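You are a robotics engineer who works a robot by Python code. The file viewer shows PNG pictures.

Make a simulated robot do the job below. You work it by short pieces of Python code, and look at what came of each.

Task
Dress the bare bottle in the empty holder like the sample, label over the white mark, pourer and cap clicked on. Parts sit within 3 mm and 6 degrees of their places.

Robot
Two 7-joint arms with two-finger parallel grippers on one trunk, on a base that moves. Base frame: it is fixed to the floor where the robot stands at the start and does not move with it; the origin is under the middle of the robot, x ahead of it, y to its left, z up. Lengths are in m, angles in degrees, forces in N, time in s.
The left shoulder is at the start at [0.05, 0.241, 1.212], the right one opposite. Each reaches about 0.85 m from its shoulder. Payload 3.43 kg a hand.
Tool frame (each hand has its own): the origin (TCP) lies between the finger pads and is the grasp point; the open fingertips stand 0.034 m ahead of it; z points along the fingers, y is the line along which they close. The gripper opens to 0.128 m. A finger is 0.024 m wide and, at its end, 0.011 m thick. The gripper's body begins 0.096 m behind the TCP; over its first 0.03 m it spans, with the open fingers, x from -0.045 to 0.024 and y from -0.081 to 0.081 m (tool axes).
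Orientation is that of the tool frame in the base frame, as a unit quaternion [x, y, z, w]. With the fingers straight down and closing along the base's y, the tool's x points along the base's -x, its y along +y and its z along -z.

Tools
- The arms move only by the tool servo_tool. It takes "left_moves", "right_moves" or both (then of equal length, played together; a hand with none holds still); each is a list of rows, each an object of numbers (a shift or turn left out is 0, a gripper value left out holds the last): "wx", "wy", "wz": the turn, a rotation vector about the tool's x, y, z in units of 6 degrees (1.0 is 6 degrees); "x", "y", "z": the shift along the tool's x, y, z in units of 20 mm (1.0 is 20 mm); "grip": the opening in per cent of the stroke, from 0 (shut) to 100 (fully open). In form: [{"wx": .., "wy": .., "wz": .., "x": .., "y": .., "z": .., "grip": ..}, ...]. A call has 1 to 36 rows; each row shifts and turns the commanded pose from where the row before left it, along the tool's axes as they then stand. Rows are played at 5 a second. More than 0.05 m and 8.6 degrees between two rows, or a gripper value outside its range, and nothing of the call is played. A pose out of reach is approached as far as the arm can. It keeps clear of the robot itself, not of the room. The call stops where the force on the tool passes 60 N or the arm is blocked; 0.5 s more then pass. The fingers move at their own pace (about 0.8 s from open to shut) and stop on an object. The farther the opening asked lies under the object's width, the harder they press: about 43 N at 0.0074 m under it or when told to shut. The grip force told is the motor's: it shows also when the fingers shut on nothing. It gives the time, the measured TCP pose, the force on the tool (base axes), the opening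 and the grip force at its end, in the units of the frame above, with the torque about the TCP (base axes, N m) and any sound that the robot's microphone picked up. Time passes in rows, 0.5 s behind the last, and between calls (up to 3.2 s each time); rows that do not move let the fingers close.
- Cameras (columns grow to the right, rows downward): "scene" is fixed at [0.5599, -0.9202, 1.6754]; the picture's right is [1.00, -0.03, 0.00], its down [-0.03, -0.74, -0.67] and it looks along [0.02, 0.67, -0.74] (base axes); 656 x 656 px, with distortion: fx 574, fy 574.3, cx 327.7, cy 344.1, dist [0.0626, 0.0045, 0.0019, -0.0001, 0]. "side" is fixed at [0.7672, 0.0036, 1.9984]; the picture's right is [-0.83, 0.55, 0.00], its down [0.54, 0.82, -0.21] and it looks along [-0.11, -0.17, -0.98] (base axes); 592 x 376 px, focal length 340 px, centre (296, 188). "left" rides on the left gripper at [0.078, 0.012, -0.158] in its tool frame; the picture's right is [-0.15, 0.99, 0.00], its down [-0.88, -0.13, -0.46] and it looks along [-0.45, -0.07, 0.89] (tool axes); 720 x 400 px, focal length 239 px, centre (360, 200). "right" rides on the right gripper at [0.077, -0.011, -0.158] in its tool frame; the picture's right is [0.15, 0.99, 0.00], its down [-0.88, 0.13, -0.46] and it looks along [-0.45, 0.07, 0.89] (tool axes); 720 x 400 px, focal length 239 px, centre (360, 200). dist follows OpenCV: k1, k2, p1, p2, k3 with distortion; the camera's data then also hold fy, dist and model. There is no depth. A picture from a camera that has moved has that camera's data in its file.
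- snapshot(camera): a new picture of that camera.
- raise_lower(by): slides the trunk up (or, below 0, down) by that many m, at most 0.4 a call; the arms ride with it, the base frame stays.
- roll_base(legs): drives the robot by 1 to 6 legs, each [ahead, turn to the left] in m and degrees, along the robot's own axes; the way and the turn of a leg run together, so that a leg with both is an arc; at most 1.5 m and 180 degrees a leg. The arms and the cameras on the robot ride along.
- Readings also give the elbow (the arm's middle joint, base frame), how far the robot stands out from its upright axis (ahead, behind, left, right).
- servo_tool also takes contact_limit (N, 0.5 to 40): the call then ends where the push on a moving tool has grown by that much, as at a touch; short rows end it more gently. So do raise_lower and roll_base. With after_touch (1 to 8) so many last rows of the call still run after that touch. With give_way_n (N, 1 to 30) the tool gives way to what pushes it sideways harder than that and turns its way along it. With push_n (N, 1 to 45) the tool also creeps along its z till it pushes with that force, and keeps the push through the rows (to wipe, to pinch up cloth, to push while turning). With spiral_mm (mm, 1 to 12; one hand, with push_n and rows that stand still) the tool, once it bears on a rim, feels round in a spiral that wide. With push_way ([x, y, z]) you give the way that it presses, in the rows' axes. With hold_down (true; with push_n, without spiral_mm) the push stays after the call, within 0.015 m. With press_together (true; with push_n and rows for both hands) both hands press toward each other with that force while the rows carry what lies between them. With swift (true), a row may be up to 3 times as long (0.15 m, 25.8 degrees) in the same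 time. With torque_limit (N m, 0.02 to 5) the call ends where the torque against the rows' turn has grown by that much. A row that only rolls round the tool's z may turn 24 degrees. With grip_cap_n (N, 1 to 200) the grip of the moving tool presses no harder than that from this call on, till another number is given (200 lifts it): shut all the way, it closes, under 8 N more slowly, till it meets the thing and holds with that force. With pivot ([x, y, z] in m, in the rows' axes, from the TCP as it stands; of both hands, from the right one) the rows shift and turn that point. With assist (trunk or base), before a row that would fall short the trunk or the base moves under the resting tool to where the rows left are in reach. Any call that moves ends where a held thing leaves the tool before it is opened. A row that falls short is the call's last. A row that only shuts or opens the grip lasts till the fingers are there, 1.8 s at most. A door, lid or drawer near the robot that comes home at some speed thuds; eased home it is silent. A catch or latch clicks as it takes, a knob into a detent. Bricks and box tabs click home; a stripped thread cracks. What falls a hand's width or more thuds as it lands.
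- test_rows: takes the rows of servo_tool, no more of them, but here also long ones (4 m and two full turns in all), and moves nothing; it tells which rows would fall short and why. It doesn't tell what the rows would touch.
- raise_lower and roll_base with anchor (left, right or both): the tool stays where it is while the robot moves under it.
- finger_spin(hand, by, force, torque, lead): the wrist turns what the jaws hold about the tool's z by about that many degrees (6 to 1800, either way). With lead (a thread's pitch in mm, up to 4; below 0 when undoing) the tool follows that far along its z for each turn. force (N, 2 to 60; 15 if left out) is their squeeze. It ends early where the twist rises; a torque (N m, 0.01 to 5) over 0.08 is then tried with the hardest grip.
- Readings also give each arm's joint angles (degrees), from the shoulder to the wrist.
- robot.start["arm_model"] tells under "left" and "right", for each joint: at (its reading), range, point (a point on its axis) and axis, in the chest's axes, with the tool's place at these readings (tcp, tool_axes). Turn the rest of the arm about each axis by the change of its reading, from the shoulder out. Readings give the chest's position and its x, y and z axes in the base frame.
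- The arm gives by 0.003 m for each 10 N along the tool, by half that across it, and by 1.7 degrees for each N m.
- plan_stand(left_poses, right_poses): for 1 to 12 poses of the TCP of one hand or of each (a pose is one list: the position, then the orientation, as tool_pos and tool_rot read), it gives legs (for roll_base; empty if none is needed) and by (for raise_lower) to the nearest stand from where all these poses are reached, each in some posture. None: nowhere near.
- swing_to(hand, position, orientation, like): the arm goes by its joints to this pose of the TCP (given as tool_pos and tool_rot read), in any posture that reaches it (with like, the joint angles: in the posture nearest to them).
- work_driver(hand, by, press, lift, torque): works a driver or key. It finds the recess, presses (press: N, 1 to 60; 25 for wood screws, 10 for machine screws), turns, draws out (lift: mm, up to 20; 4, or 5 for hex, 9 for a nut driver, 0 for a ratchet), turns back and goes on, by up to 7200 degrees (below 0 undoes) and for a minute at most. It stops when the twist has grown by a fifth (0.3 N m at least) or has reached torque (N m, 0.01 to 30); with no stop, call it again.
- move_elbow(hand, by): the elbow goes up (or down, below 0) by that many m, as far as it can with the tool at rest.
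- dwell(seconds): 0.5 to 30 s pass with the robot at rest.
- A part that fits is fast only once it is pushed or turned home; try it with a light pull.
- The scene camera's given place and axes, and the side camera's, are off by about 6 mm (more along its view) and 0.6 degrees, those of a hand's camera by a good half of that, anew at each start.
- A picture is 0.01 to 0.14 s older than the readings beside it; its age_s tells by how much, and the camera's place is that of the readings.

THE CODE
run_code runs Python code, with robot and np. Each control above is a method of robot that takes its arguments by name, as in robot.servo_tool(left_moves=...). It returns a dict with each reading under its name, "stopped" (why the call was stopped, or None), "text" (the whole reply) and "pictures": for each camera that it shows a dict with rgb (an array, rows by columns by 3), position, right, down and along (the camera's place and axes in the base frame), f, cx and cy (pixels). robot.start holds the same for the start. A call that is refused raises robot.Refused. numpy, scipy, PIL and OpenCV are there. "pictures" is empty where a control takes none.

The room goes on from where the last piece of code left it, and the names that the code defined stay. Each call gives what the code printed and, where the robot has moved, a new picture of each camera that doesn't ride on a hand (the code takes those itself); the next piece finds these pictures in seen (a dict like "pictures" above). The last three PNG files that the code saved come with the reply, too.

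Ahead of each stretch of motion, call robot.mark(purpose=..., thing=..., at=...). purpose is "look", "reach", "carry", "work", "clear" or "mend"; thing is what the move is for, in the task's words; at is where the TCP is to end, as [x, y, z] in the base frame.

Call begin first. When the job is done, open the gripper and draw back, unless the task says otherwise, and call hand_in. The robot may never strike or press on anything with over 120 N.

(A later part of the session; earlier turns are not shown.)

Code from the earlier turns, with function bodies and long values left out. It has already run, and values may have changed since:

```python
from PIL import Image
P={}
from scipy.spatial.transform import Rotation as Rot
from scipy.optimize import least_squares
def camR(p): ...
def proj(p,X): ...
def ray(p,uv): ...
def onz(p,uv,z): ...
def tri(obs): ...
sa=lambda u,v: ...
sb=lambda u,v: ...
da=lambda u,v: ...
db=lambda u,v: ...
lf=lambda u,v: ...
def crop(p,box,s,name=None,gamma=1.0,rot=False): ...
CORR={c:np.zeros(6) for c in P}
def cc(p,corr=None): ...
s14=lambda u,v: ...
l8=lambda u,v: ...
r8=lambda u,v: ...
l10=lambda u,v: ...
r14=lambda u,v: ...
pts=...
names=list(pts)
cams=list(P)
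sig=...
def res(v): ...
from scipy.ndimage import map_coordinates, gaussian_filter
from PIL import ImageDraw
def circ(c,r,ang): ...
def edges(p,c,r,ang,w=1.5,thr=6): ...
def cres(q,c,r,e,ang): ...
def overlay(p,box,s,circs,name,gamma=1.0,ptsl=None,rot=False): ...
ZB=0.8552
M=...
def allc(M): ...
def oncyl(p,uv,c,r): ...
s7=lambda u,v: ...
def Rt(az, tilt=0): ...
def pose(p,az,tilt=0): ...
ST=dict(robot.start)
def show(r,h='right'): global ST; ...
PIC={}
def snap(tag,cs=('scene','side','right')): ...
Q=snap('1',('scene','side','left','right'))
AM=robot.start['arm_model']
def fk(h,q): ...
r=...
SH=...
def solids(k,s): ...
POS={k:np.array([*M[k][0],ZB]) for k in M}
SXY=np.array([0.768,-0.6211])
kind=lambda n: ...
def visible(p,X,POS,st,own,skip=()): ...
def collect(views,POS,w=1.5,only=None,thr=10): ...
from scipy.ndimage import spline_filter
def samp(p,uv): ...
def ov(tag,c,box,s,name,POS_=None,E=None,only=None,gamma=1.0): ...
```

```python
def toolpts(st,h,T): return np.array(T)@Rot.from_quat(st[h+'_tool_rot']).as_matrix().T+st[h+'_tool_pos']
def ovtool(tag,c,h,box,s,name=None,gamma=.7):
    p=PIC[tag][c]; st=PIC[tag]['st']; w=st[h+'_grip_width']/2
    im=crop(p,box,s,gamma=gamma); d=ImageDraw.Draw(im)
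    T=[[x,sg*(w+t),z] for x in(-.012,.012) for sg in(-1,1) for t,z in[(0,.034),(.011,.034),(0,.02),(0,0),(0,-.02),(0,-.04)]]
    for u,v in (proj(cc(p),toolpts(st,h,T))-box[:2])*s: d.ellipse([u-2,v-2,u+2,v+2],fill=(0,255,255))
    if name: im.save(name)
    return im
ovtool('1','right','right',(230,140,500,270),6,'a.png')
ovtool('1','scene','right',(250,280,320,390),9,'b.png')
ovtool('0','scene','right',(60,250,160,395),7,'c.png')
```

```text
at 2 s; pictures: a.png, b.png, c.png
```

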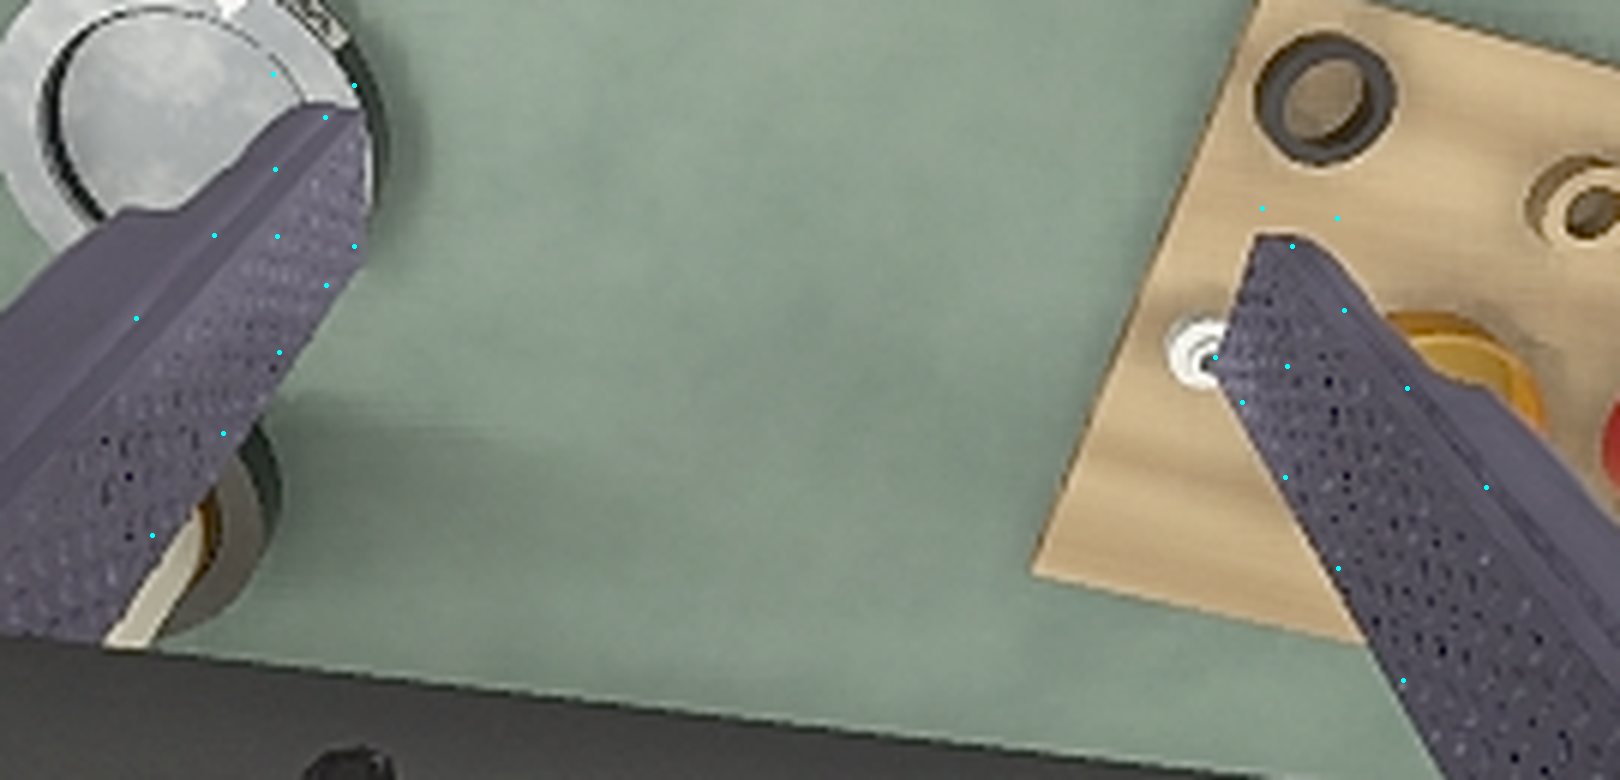

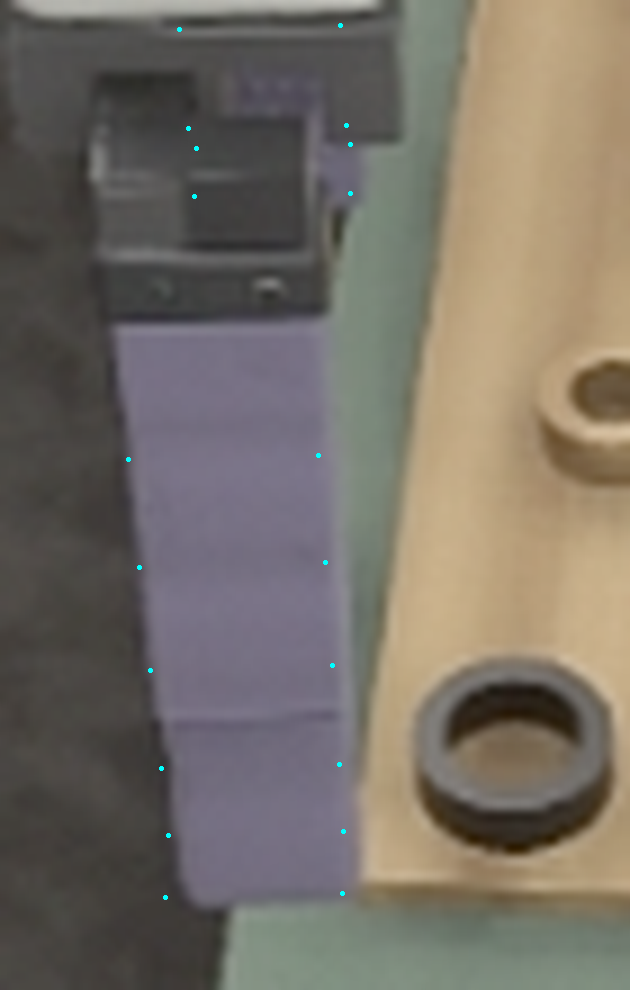

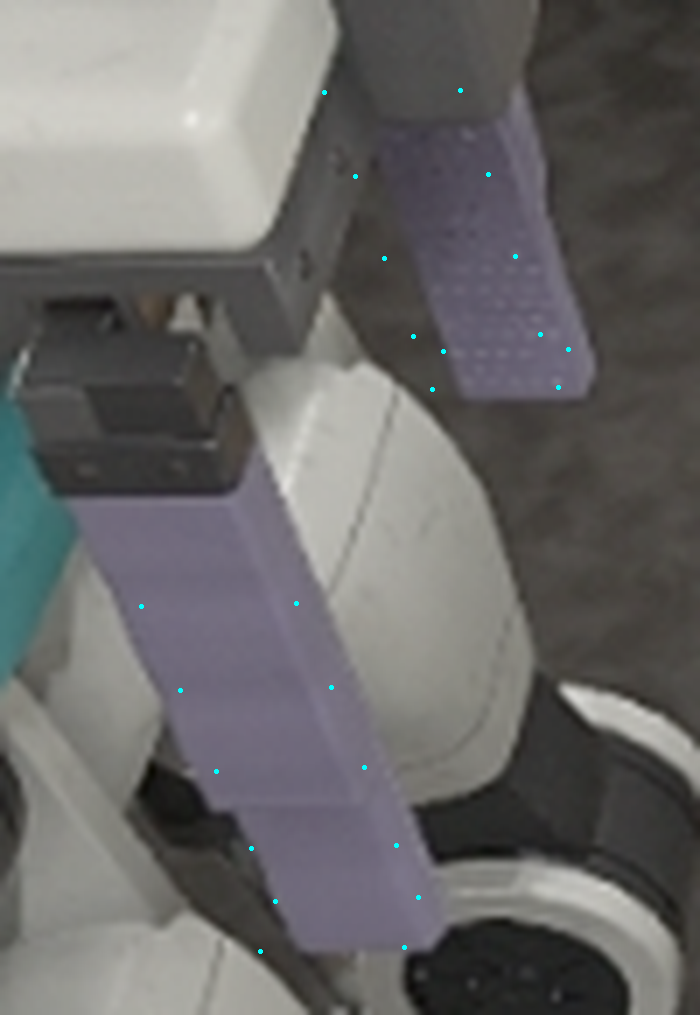

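```python
ovtool('1','left','left',(230,140,500,270),6,'a.png')
a=ovtool('0','scene','left',(160,140,230,230),9); b=ovtool('1','scene','left',(285,140,355,230),9)
Image.fromarray(np.hstack([np.array(a),np.array(b)])).save('b.png')
a=ovtool('0','side','right',(320,10,390,90),9); b=ovtool('1','side','right',(260,45,330,125),9)
Image.fromarray(np.hstack([np.array(a),np.array(b)])).save('c.png')
```

```text
at 2 s; pictures: a.png, b.png, c.png
```

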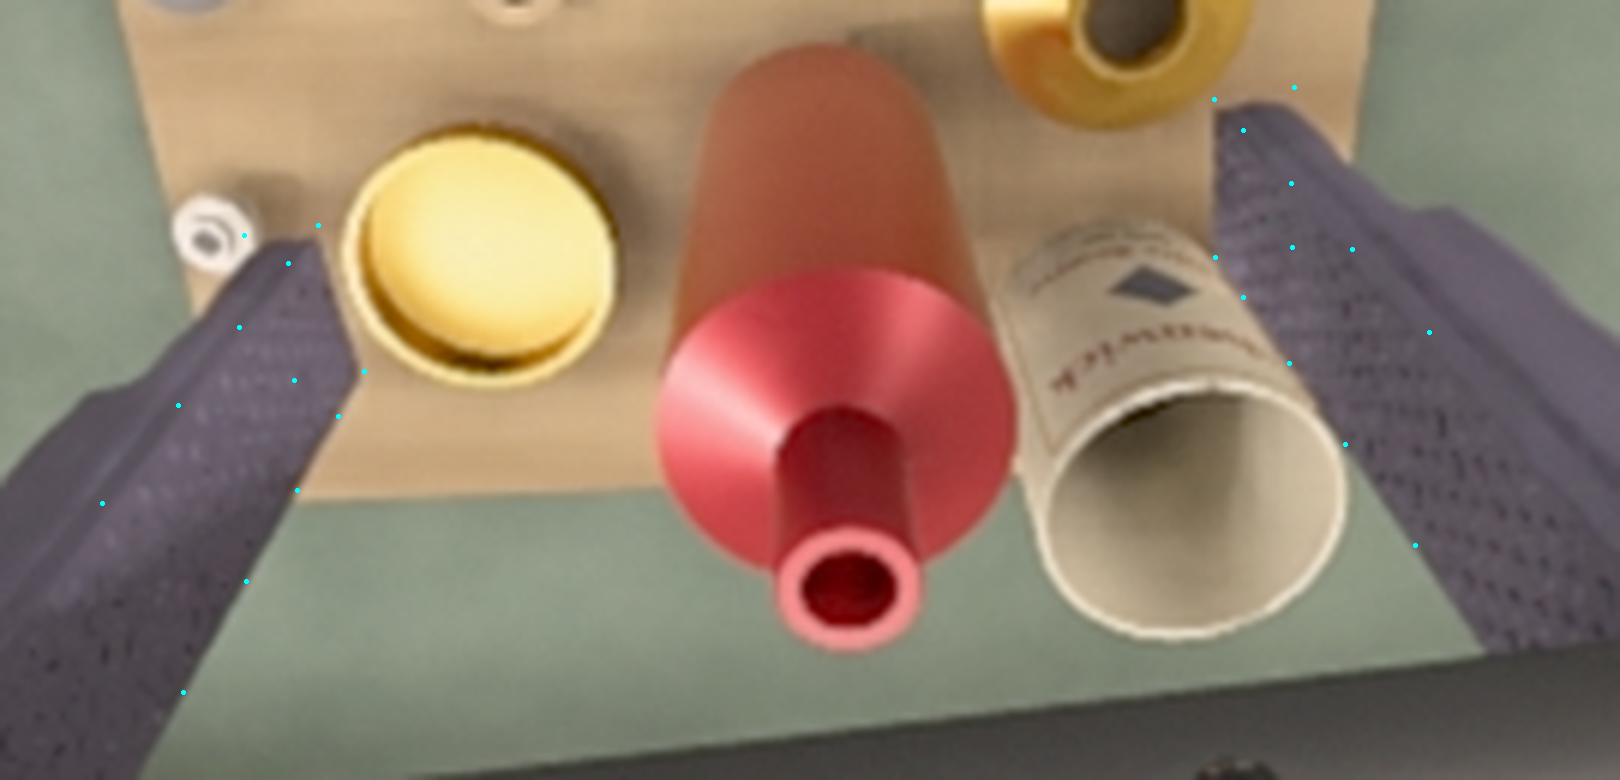

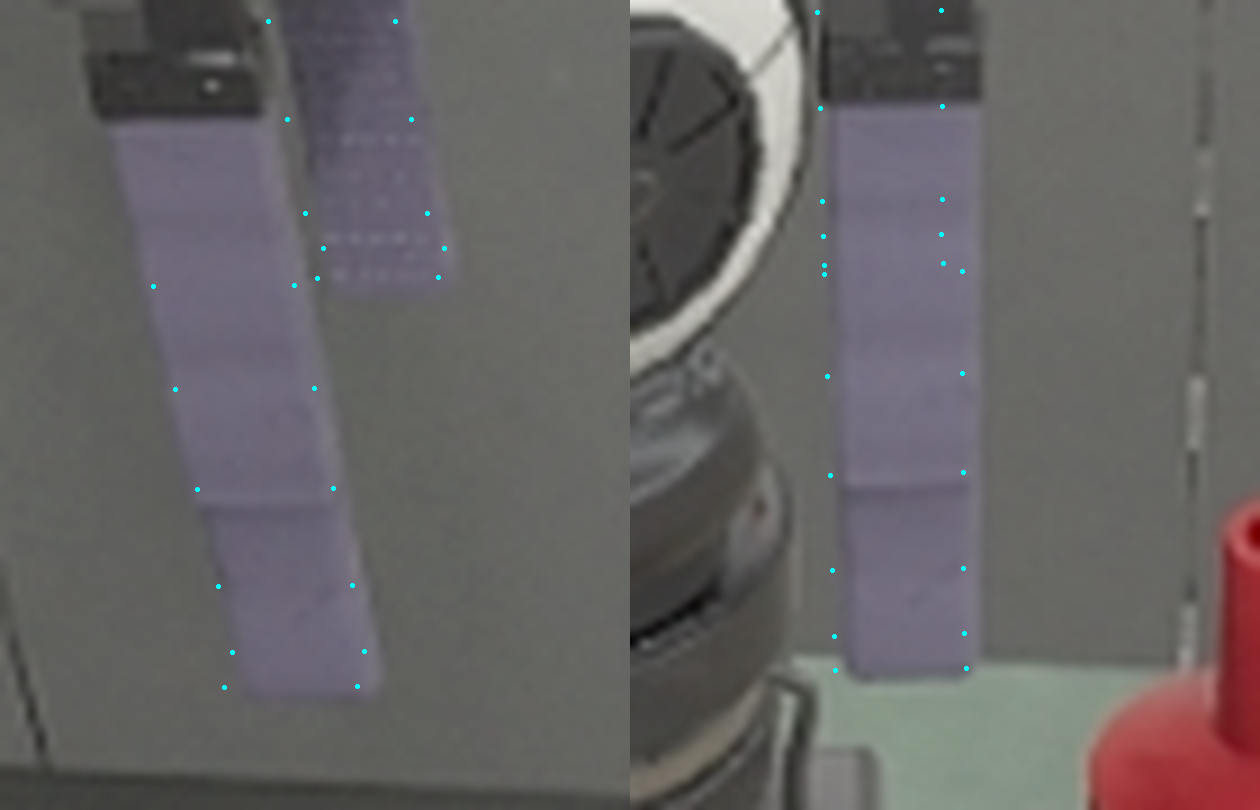

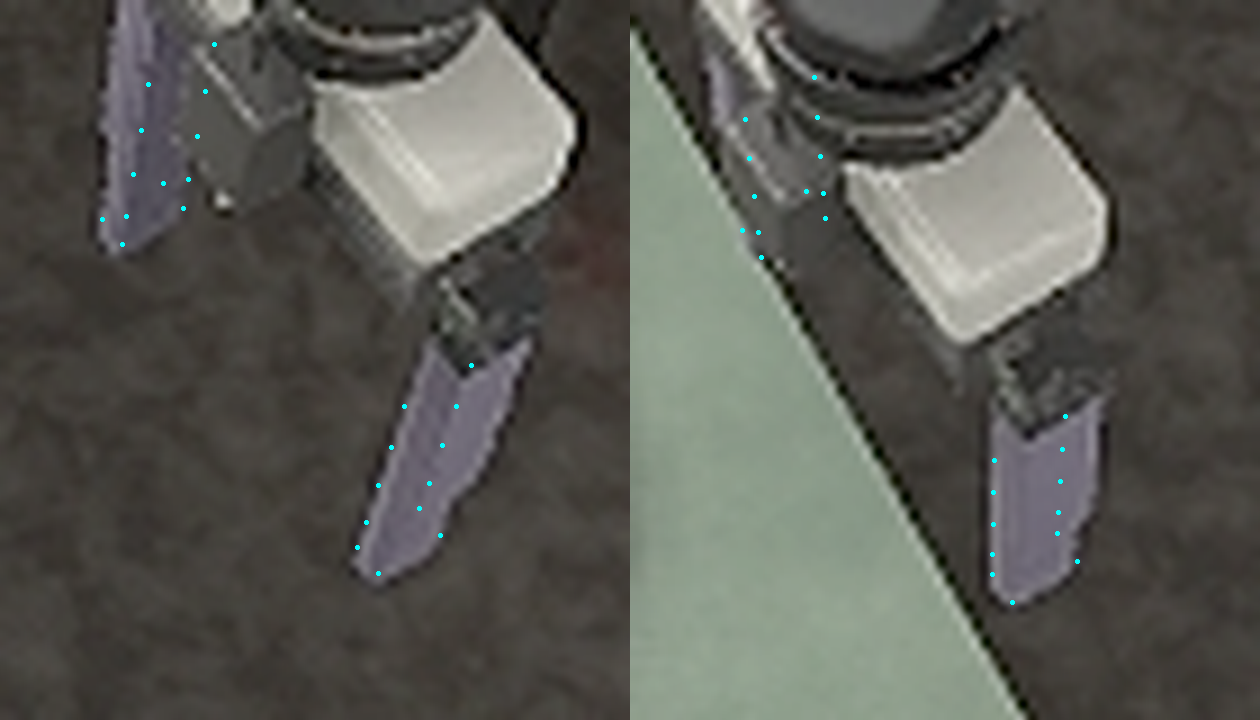

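```python
def mkR(along,right):
    a=np.array(along,float);a/=np.linalg.norm(a); r=np.array(right,float); r-=a*(r@a); r/=np.linalg.norm(r); return np.array([r,np.cross(a,r),a])
NOM={'right':(np.array([.0772,-.0108,-.1578]),mkR([-.451,.0665,.890],[.1478,.989,0])),'left':(np.array([.0778,.012,-.1583]),mkR([-.451,-.0665,.890],[-.1478,.989,0]))}
def fuse(tag):
    o=PIC[tag]; st=o['st']=dict(o['st'])
    for h in ['left','right']:
        if h not in o: continue
        p=o[h]
        if 'raw' not in p: p['raw']=(p['position'].copy(),camR(p),np.array(st[h+'_tool_pos']),np.array(st[h+'_tool_rot']))
        cp,cR,tp,tq=p['raw']; n,NR=NOM[h]
        R1=Rot.from_matrix(cR.T@NR); R2=Rot.from_quat(tq); R=Rot.concatenate([R1,R2]).mean()
        pos=(tp+cp-R1.apply(n))/2
        st[h+'_tool_pos']=pos; st[h+'_tool_rot']=R.as_quat()
        p['position']=pos+R.apply(n); p['right'],p['down'],p['along']=R.apply(NR); p.setdefault('dv',np.zeros(6))
def cc(p,corr=None,dv=None):
    k=(corr if corr is not None else CORR)[p['name']]+(p.get('dv',0) if dv is None else dv)
    R0=camR(p); R=Rot.from_rotvec(k[3:]).as_matrix()@R0
    q=dict(p); q['position']=p['position']+k[:3]@R0; q['right'],q['down'],q['along']=R
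    return q
fuse('0');fuse('1')
L1,R1_=PIC['1']['left'],PIC['1']['right']
la=lambda u,v:(470-u/6,260-v/6); ra=lambda u,v:(640-u/6,315-v/6); h6=lambda u,v:(230+u/6,140+v/6); f2=lambda u,v:(720-u/2,400-v/2)
for k,o in {'mouth':[(L1,h6(849,589)),(R1_,ra(126,90))],'pourer':[(L1,h6(206,243))],'black':[(L1,la(1261,777)),(R1_,ra(1128,950))],'tan':[(L1,la(927,747)),(R1_,ra(866,836))],
 'shoulder':[(L1,la(306,703)),(R1_,ra(383,650))],'c1':[(L1,la(1364,886)),(R1_,ra(1193,1072))],'c4':[(L1,la(35,948)),(R1_,ra(124,790))],'c2':[(R1_,ra(1429,478))],
 'tablecorner':[(L1,f2(353,633)),(R1_,f2(84,428))]}.items(): pts[k]+=o
# fingertip sightings: tag, cam, hand, sx, sy, outer, uv
FT=[('1','right','right',1,-1,0,h6(360,108)),('1','right','right',-1,-1,0,h6(365,262)),('1','right','right',1,1,0,h6(1259,236)),('1','right','right',-1,1,0,h6(1214,373)),
('1','left','left',1,-1,0,h6(317,238)),('1','left','left',-1,-1,0,h6(361,375)),('1','left','left',1,1,0,h6(1214,111)),('1','left','left',-1,1,0,h6(1217,258)),
('0','scene','right',1,1,0,(60+463/7,250+400/7)),('0','scene','right',-1,1,0,(60+585/7,250+400/7)),('0','scene','right',1,-1,1,(60+301/7,250+950/7)),('0','scene','right',-1,-1,1,(60+433/7,250+948/7)),
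('1','scene','right',1,-1,1,(250+187/9,280+908/9)),('1','scene','right',-1,-1,1,(250+360/9,280+903/9)),
('0','scene','left',1,-1,1,(160+244/9,140+697/9)),('0','scene','left',-1,-1,1,(160+375/9,140+696/9)),('0','scene','left',1,1,0,(160+335/9,140+296/9)),('0','scene','left',-1,1,0,(160+452/9,140+295/9)),
('1','scene','left',1,-1,1,(285+218/9,140+681/9)),('1','scene','left',-1,-1,1,(285+347/9,140+679/9)),
('0','side','right',-1,1,1,(320+374/9,10+587/9)),('0','side','right',-1,-1,0,(320+117/9,10+257/9)),('0','side','right',1,1,1,(320+435/9,10+553/9)),
('1','side','right',-1,1,1,(260+378/9,45+610/9)),('1','side','right',1,1,1,(260+442/9,45+573/9))]
HV=[('0','left'),('0','right'),('1','left'),('1','right')]
sdv=np.array([.0004]*3+[np.radians(.07)]*3)
def ftres(corr,hw,th):
    r=[[(hw-.0115)/.0005,(th-.009)/.002]]
    for tag,c,h,sx,sy,ou,uv in FT:
        st=PIC[tag]['st']; X=toolpts(st,h,[[sx*hw,sy*(st[h+'_grip_width']/2+ou*th),.034]])
        r.append((proj(cc(PIC[tag][c],corr,0),X)[0]-uv)/(.5 if c==h else .7))
    return r
def res(v):
    corr={c:v[6*i:6*i+6] for i,c in enumerate(cams)}; r=[corr[c]/sig[c] for c in cams]
    for i,(t,c) in enumerate(HV): PIC[t][c]['dv']=v[26+6*i:32+6*i]; r.append(PIC[t][c]['dv']/sdv)
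    X=v[26+6*len(HV):].reshape(-1,3)
    for n,x in zip(names,X):
        for p,uv in pts[n]: r.append((proj(cc(p,corr),x)[0]-uv)/0.35)
    z=np.array([X[names.index(k)][2] for k in ['c1','c2','c3','c4']]); r.append((z-z.mean())/0.0003)
    return np.concatenate(r+ftres(corr,v[24],v[25]))
v0=np.concatenate([np.concatenate([CORR[c] for c in cams]),[.0115,.009],np.zeros(24)]+[tri([(cc(p),uv) for p,uv in pts[n]])[0] for n in names])
o=least_squares(res,v0,x_scale=0.003,loss='soft_l1',f_scale=1.5); res(o.x)
for i,c in enumerate(cams): CORR[c]=o.x[6*i:6*i+6]; print(c,CORR[c][:3]*1000,np.degrees(CORR[c][3:]))
print(o.x[24:26]); print(o.x[26:50].reshape(4,6)/sdv)
PX={}
for n,x in zip(names,o.x[50:].reshape(-1,3)): PX[n]=x; print(n,x,np.array([(proj(cc(p),x)[0]-uv).round(1) for p,uv in pts[n]]).tolist())
print(np.array(ftres(CORR,*o.x[24:26])).round(1).tolist())
```

```text
scene [ 1.3237 -7.8353 -6.5143] [-0.2043 -0.1922  0.2498]
side [ 1.9806 -0.8177 -1.5815] [-0.1663  0.1009 -0.1601]
left [ 1.0326 -0.8086 -1.7871] [-0.1683 -0.0143  0.0423]
right [-3.0202 -1.1994 -2.7701] [-0.1498  0.4162 -0.1303]
[0.0115 0.0104]
[[ 0.0638  0.0343 -0.6029  0.1544 -0.1115  0.0438]
 [-0.2272  0.1041 -0.0881  0.1912  0.6656 -0.88  ]
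 [-0.0567 -0.2623 -0.1802 -0.5491  0.1618  0.152 ]
 [ 0.2073 -0.4644 -0.3226 -0.6185 -0.3734  0.5643]]
mouth [ 0.6498 -0.0335  1.0992] [[0.1, 0.9], [0.2, 0.0], [-0.0, 0.1], [0.2, 0.1]]
pourer [ 0.6414 -0.2324  0.8834] [[-0.1, 0.1], [0.1, 0.1], [-0.1, 0.3], [0.1, -0.1]]
black [ 0.5505 -0.2157  0.8698] [[-0.2, 0.1], [0.3, -0.1], [-0.0, 0.1], [0.2, 0.0], [0.1, -0.0], [-0.2, 0.3]]
tan [ 0.5735 -0.1173  0.8708] [[-0.0, 0.0], [0.0, 0.0], [0.1, 0.4], [0.1, 0.0], [-0.1, -0.4]]
cup [ 0.6646 -0.1482  0.8778] [[0.1, 0.0], [0.2, -0.1]]
cap [ 0.7408 -0.0354  0.9008] [[-0.1, -0.0], [-0.1, 0.0]]
sleeve [0.7284 0.0597 0.9769] [[-0.2, -0.0], [-0.2, 0.1]]
shoulder [0.6109 0.0681 0.8814] [[0.2, -0.4], [0.3, -0.2], [0.0, 0.1], [0.1, 0.0], [-0.4, -0.4]]
c1 [ 0.5169 -0.2427  0.8556] [[-0.1, 0.1], [-0.3, 0.3], [0.0, 0.7], [-0.3, -0.0], [0.2, -0.3]]
c2 [ 0.7551 -0.2652  0.8557] [[-0.0, 0.3], [0.0, 0.1], [0.2, 0.1]]
c3 [0.7946 0.1329 0.8557] [[-0.1, -0.1], [-0.2, 0.0]]
c4 [0.5556 0.1552 0.8558] [[0.2, 0.1], [-0.1, 0.3], [-0.2, 0.1], [-0.0, -0.1], [0.1, -0.2]]
tablecorner [0.5461 0.2966 0.8452] [[0.3, -0.0], [-0.1, -0.4], [0.2, -0.6], [-0.1, -0.0], [0.0, 0.3]]
mark [ 0.5757 -0.5708  0.8725] [[0.3, -0.4], [-0.5, 0.2], [-0.2, -0.4], [-0.3, -0.6]]
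smark [ 0.7211 -0.6189  0.8727] [[0.1, 0.0], [0.1, -0.0]]
scap [ 0.7679 -0.6231  1.1314] [[0.0, 0.0], [0.0, -0.0]]
[[-0.1, 0.7], [1.5, 0.9], [-0.8, -0.3], [-0.4, -0.5], [-0.1, 0.3], [0.8, -0.5], [0.7, 0.1], [-0.5, -0.2], [-0.9, 1.0], [-0.6, -0.2], [-1.2, -0.6], [-1.0, 0.6], [-0.2, 0.3], [1.3, -0.7], [0.4, -0.6], [0.5, 0.4], [-0.2, 0.4], [0.0, -0.6], [-0.3, -0.6], [0.1, -0.0], [-0.8, -0.1], [0.3, -0.5], [0.8, 0.1], [0.0, -1.0], [0.1, -0.0], [-0.2, -0.3]]
at 2 s; pictures: none, as the robot has not moved
```

```python
def visible(p,X,POS,st,own,skip=()):
    q=cc(p); d=q['position']-X; Ld=np.linalg.norm(d,axis=1); d/=Ld[:,None]
    ts=np.concatenate([np.arange(.002,.1,.0012),np.arange(.1,.9,.003)])
    G=X[:,None,:]+d[:,None,:]*ts[None,:,None]; val=ts[None,:]<Ld[:,None]-.01; hit=np.zeros(len(X),bool)
    for n,c in POS.items():
        if n in skip: continue
        m=-.0006 if n==own else .0012
        rr=np.hypot(G[...,0]-c[0],G[...,1]-c[1]); z=G[...,2]-c[2]
        for z0,z1,a,b,i0,i1 in solids(kind(n),SH[kind(n)]):
            f=np.clip((z-z0)/(z1-z0),0,1)
            hit|=((z>z0-m)&(z<z1+m)&(rr<a+(b-a)*f+m)&(rr>i0+(i1-i0)*f-m)&val).any(1)
    for h in ['left','right']:
        T=(G-st[h+'_tool_pos'])@Rot.from_quat(st[h+'_tool_rot']).as_matrix(); w=st[h+'_grip_width']/2
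        x,y,z=T[...,0],np.abs(T[...,1]),T[...,2]
        hit|=(((z<.0355)&(z>-.1)&(np.abs(x)<.0132+(.034-z)*.015)&(y>w-.001)&(y<w+.013+(.034-z)*.15))&val).any(1)
        hit|=((z<-.095)&(z>-.3)&(x<(.0155 if p['name']==h else .026))&(x>-.05)&(y<.083)&val).any(1)
    uv=proj(q,X); Hh,Ww=p['rgb'].shape[:2]
    return (~hit)&(uv[:,0]>4)&(uv[:,0]<Ww-4)&(uv[:,1]>4)&(uv[:,1]<Hh-4)&((X-q['position'])@q['along']>0.02)
ZB=0.8562
for k,n in [('bottle','mouth')]+[(k,k) for k in ['pourer','black','tan','cup','cap','sleeve','shoulder']]: POS[k]=np.array([*PX[n][:2],ZB])
POS['holder']=np.array([.6208,-.5865,.8506])
for k in POS:
    if k.startswith('s_'): POS[k][:2]=[.7675,-.6238]; POS[k][2]+=(POS[k][2]-.85)*.01
def cres_v(q,C,r,e,a):
    def f(a): a=np.radians(a); return proj(q,C+np.stack([r*np.cos(a),r*np.sin(a),0*a],1))
    uv=f(a); t=f(a+.5)-uv; t/=np.linalg.norm(t,axis=1)[:,None]
    return (e-uv)[:,0]*t[:,1]-(e-uv)[:,1]*t[:,0]
BOARD=['bottle','pourer','black','tan','cup','cap','sleeve','shoulder']
KP=['c1','c2','c3','c4','mark','smark']
def BA(E,verbose=True):
    global ZB
    par={}
    for c in cams: par['c',c]=CORR[c].copy()
    par['ft',0]=np.array([.0115,.010])
    hv=sorted({(t,c) for t,c,*_ in E if c in('left','right')}|set(HV))
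    for t,c in hv: par['dv',t,c]=np.array(PIC[t][c]['dv'])
    for k in KP: par['x',k]=PX[k].copy()
    for k in BOARD+['holder']: par['xy',k]=POS[k][:2].copy()
    par['xy','s']=POS['s_cap'][:2].copy(); par['z','b']=np.array([POS['cup'][2]]); par['z','holder']=np.array([POS['holder'][2]])
    for k in POS:
        if k.startswith('s_') and k!='s_holder': par['z',k]=np.array([POS[k][2]])
    for k in SH:
        for cn in SH[k]: par['s',k,cn]=np.array(SH[k][cn],float)
    keys=list(par); ix=np.cumsum([0]+[len(par[k]) for k in keys]); v0=np.concatenate([par[k] for k in keys])
    un=lambda v:{k:v[ix[i]:ix[i+1]] for i,k in enumerate(keys)}
    def base(g,n):
        if n in BOARD: return np.array([*g['xy',n],g['z','b'][0]])
        if n=='holder': return np.array([*g['xy',n],g['z',n][0]])
        return np.array([*g['xy','s'],g['z','holder' if n=='s_holder' else n][0]])
    byv={}
    for x in E: byv.setdefault(x[:2],[]).append(x)
    pre={k:(np.concatenate([x[4] for x in l]),np.concatenate([x[5] for x in l]),[len(x[5]) for x in l]) for k,l in byv.items()}
    def f(v):
        g=un(v); corr={c:g['c',c] for c in cams}; r=[corr[c]/sig[c] for c in cams]
        for t,c in hv: PIC[t][c]['dv']=g['dv',t,c]; r.append(g['dv',t,c]/sdv)
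        r+=ftres(corr,*g['ft',0])
        for k in KP:
            for p,uv in pts[k]: r.append((proj(cc(p,corr),g['x',k])[0]-uv)/.4)
        r.append([(g['x',k][2]-g['z','b'][0])/.0007 for k in KP[:4]])
        for k in keys:
            if k[0] in('s','z'): r.append((g[k]-par[k])/.003)
            if k[0]=='s' and k[2] in('bot','bot_i'): r.append([g[k][0]/(.001 if k[1] in('bottle','cup','shoulder') else .0002)])
        B={n:base(g,n) for n in POS}
        for k,l in byv.items():
            e,a,cnt=pre[k]; sv=np.array([g['s',kind(x[2]),x[3]] for x in l]); C=np.array([B[x[2]] for x in l]); C[:,2]+=sv[:,0]
            d=cres_v(cc(PIC[k[0]][k[1]],corr),np.repeat(C,cnt,0),np.repeat(sv[:,1],cnt),e,a)/.3
            r.append(.5*np.sign(d)*np.sqrt(np.log1p(d*d)))
        return np.concatenate(r)
    o=least_squares(f,v0,x_scale=.002,max_nfev=12); f(o.x); g=un(o.x)
    for c in cams: CORR[c]=g['c',c].copy()
    for n in POS: POS[n]=base(g,n)
    for k in KP: PX[k]=g['x',k].copy()
    for k in SH:
        for cn in SH[k]: SH[k][cn]=list(g['s',k,cn])
    ZB=g['z','b'][0]
    if verbose:
        for c in cams: print(c,CORR[c][:3]*1000,np.degrees(CORR[c][3:]))
        for t,c in hv: print(t,c,(g['dv',t,c]/sdv).round(1))
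        for n in POS: print(n,POS[n])
        for k in SH: print(k,{cn:(np.array(x)*1000).round(1).tolist() for cn,x in SH[k].items()})
import time; t0=time.time()
VIEWS=[('0','scene'),('0','side')]+HV
E=collect(VIEWS,POS,1.3); BA(E,False)
E=collect(VIEWS,POS,.8); BA(E); print(time.time()-t0)
ov('1','left',(230,95,470,260),6,'a.png',E=E); ov('0','scene',(300,460,545,645),6,'b.png',E=E); ov('0','scene',(285,190,425,385),7,'c.png',E=E)
```

```text
scene [ 2.5331 -5.2665 -4.06  ] [-0.3605 -0.0815  0.1671]
side [ 1.2464 -1.4228  1.4998] [-0.1762  0.0288 -0.1201]
left [ 1.5826 -0.3842 -1.8408] [-0.2819  0.1152  0.063 ]
right [-3.0505 -0.8542 -3.6618] [-0.2373  0.4014 -0.1666]
0 left [ 0.2  0.2 -0.5  0.3 -0.3  0.2]
0 right [-0.3  0.2 -0.2  0.5  0.6 -0.8]
1 left [ 0.1 -0.5 -0.5 -0.9  0.3  0. ]
1 right [ 0.2 -1.1 -1.1 -1.4 -0.2  0.5]
bottle [ 0.6493 -0.0334  0.8579]
cup [ 0.6632 -0.1485  0.8579]
cap [ 0.7398 -0.0356  0.8579]
sleeve [0.7264 0.059  0.8579]
shoulder [0.6108 0.0678 0.8579]
black [ 0.5499 -0.2161  0.8579]
tan [ 0.5725 -0.1178  0.8579]
pourer [ 0.6405 -0.2326  0.8579]
holder [ 0.6201 -0.5848  0.8492]
s_holder [ 0.767  -0.6227  0.8492]
s_cup [ 0.767  -0.6227  0.8619]
s_bottle [ 0.767  -0.6227  0.8658]
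s_sleeve [ 0.767  -0.6227  0.8834]
s_shoulder [ 0.767  -0.6227  1.051 ]
s_black [ 0.767  -0.6227  1.075 ]
s_cap [ 0.767  -0.6227  1.0869]
bottle {'top_o': [241.8, 13.2], 'top_i': [241.8, 9.0], 'neck': [197.1, 14.0], 'sh': [184.5, 39.7], 'bot': [1.9, 39.1]}
cup {'top_o': [21.5, 44.1], 'top_i': [20.5, 40.7], 'bot': [0.1, 43.2]}
cap {'top_o': [43.7, 22.2], 'bot': [0.0, 19.8]}
sleeve {'top_o': [120.2, 42.5], 'top_i': [121.6, 41.1], 'bot': [-0.0, 42.7]}
shoulder {'top_o': [23.5, 15.8], 'top_i': [23.5, 15.8], 'bot': [0.8, 42.6]}
black {'top_o': [13.6, 20.9], 'top_i': [13.3, 14.4], 'bot': [0.0, 20.8], 'bot_i': [-0.0, 15.0]}
tan {'top_o': [13.8, 15.8], 'top_i': [13.9, 9.2], 'bot': [-0.0, 15.7]}
pourer {'top_i': [26.1, 4.0], 'fl': [19.8, 12.9]}
holder {'top_o': [23.4, 62.0], 'top_i': [23.1, 46.6], 'bot': [-0.0, 61.8], 'floor': [11.6, 44.9]}
15.168672323226929
at 2 s; pictures: a.png, b.png, c.png
```

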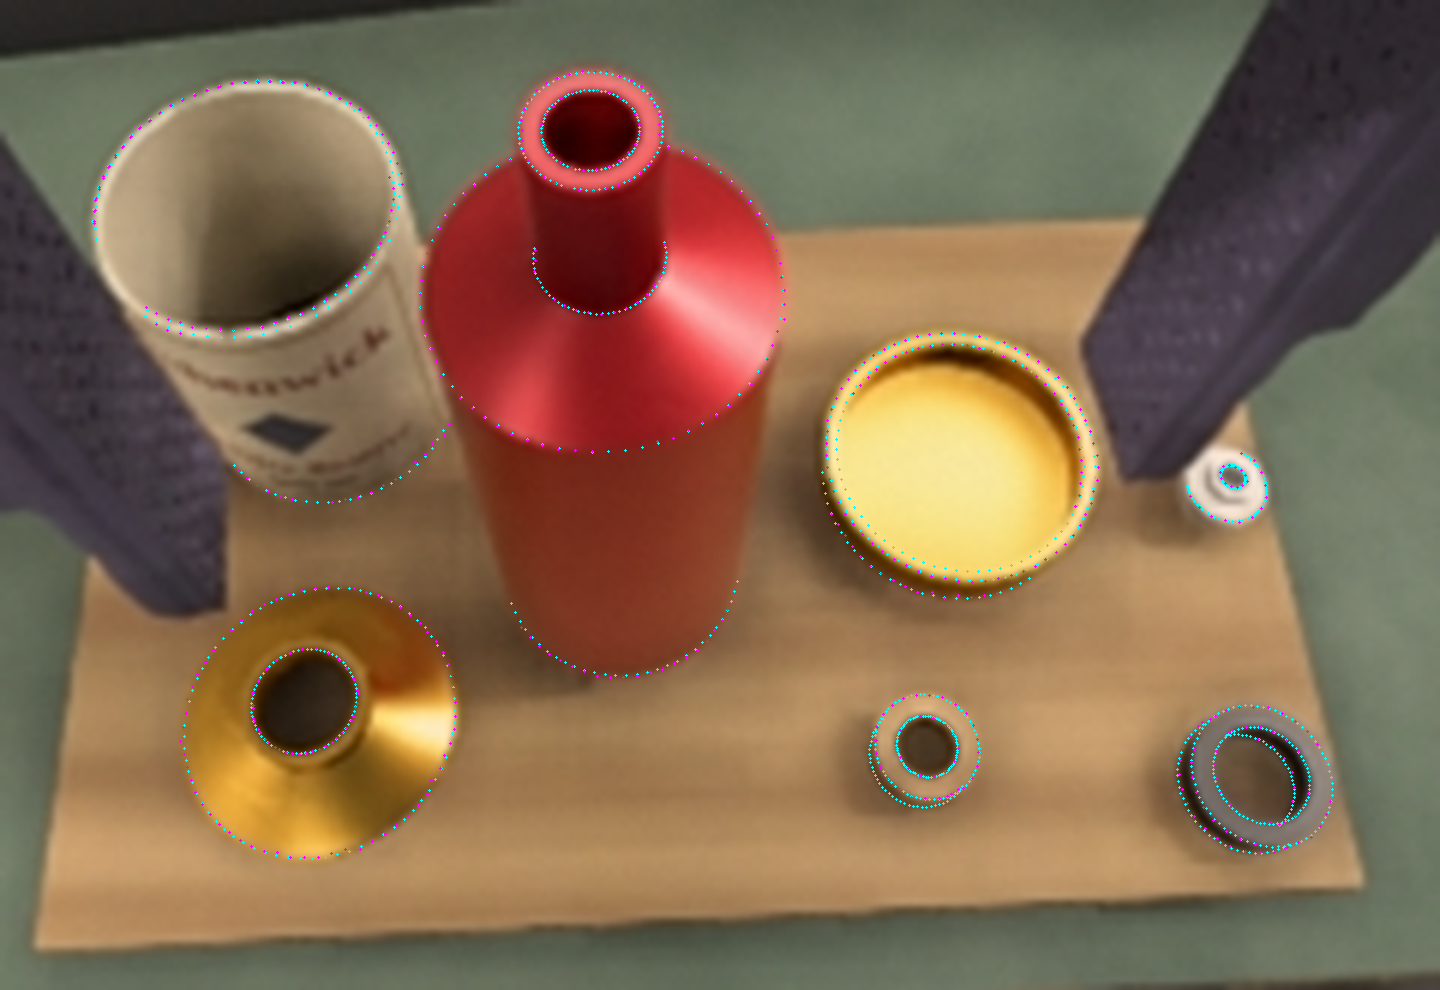

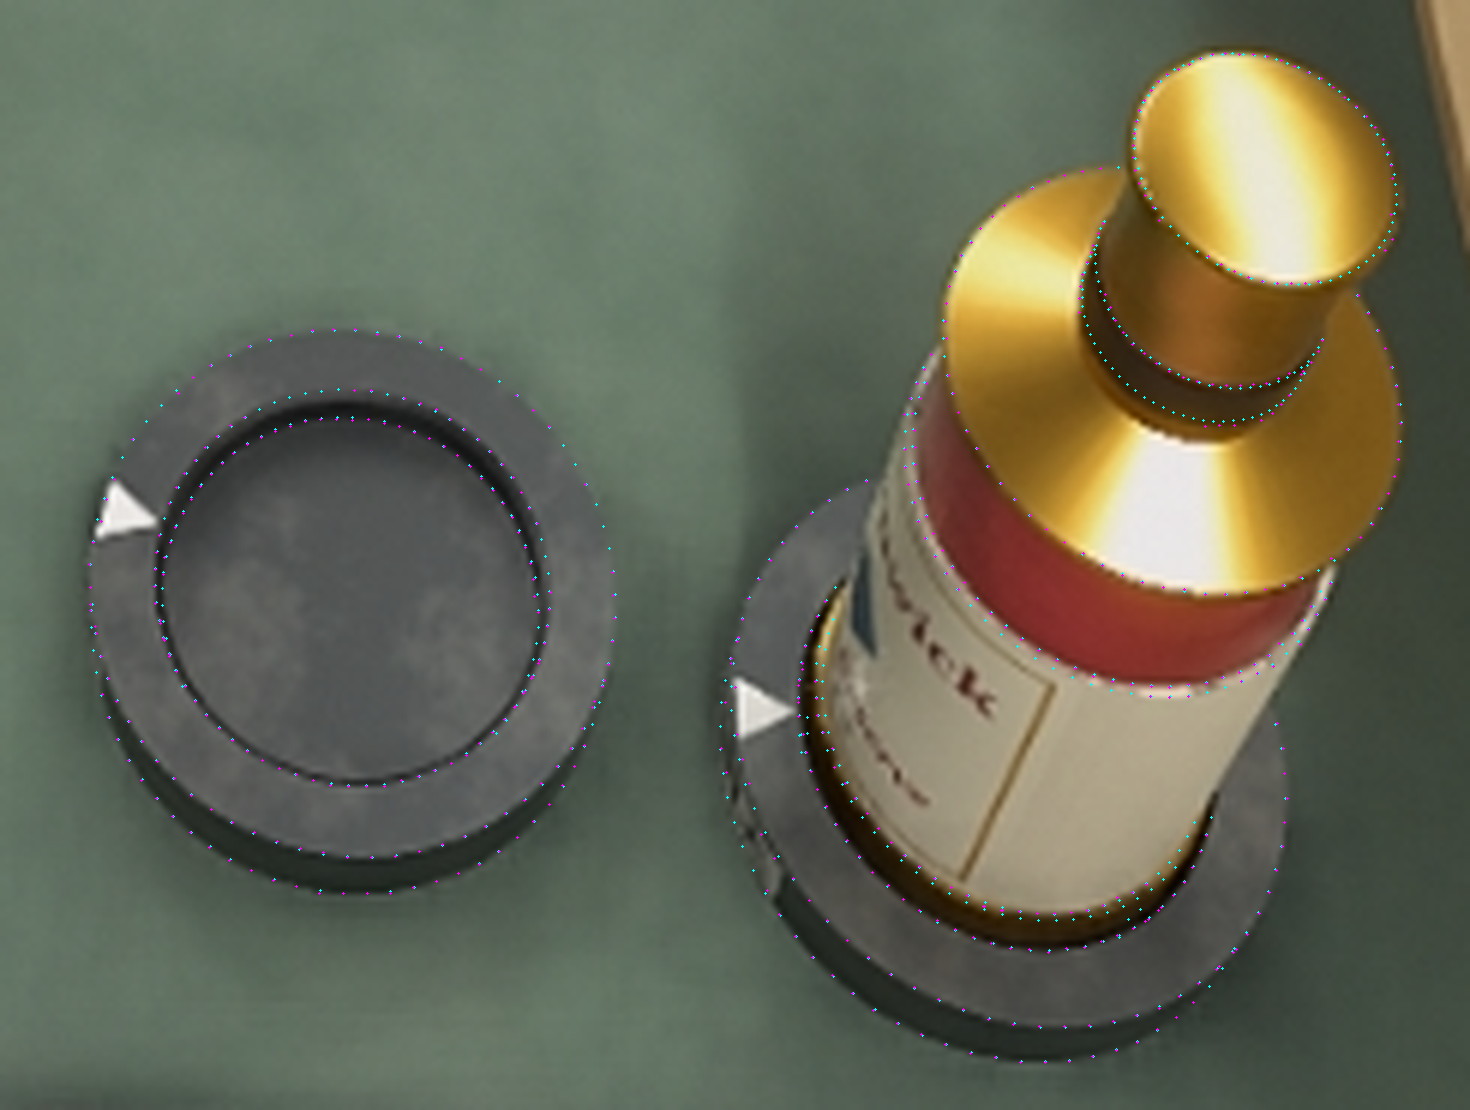

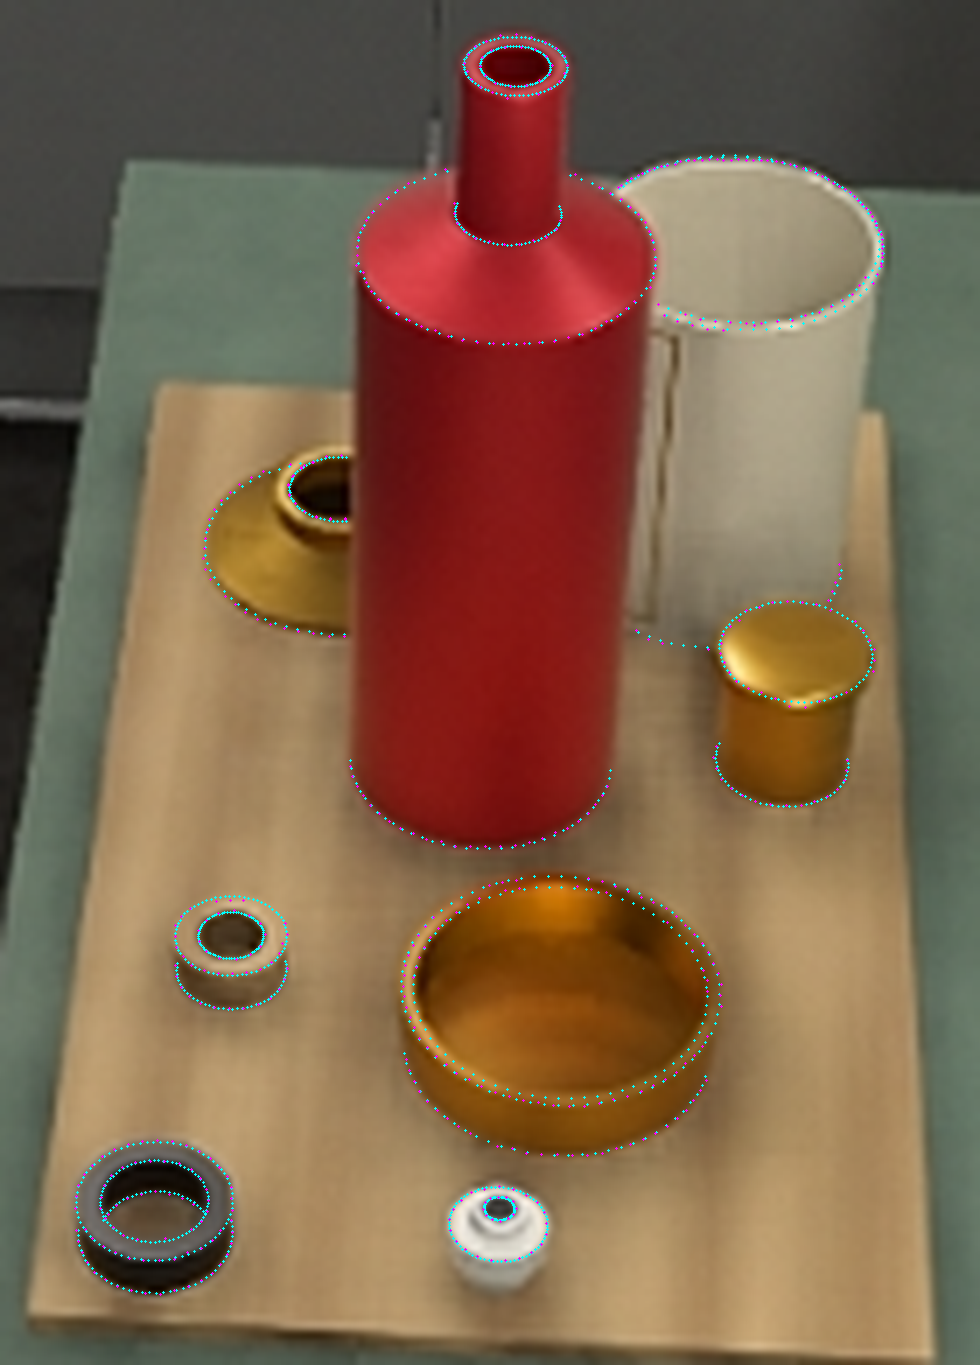

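```python
SH['shoulder']['top_o']=[.0235,.0188]
def ovbox(tag,c,h,box,s):
    p=PIC[tag][c]; st=PIC[tag]['st']; im=crop(p,box,s,gamma=.6); d=ImageDraw.Draw(im)
    T=[[x,y,z] for x in(-.045,.024) for y in(-.081,.081) for z in(-.096,-.126)]
    for u,v in (proj(cc(p),toolpts(st,h,T))-box[:2])*s: d.ellipse([u-2,v-2,u+2,v+2],fill=(0,255,255))
    for u,v in (proj(cc(p),toolpts(st,h,[NOM[h][0]]))-box[:2])*s: d.ellipse([u-4,v-4,u+4,v+4],fill=(255,0,0))
    return np.array(im)
Image.fromarray(np.hstack([ovbox('1','scene','left',(230,0,360,160),5),ovbox('1','scene','right',(195,160,325,320),5)])).save('a.png')
Image.fromarray(np.hstack([ovbox('1','side','right',(245,0,365,120),6),ovbox('1','side','left',(310,130,430,250),6)])).save('b.png')
```

```text
at 2 s; pictures: a.png, b.png
```

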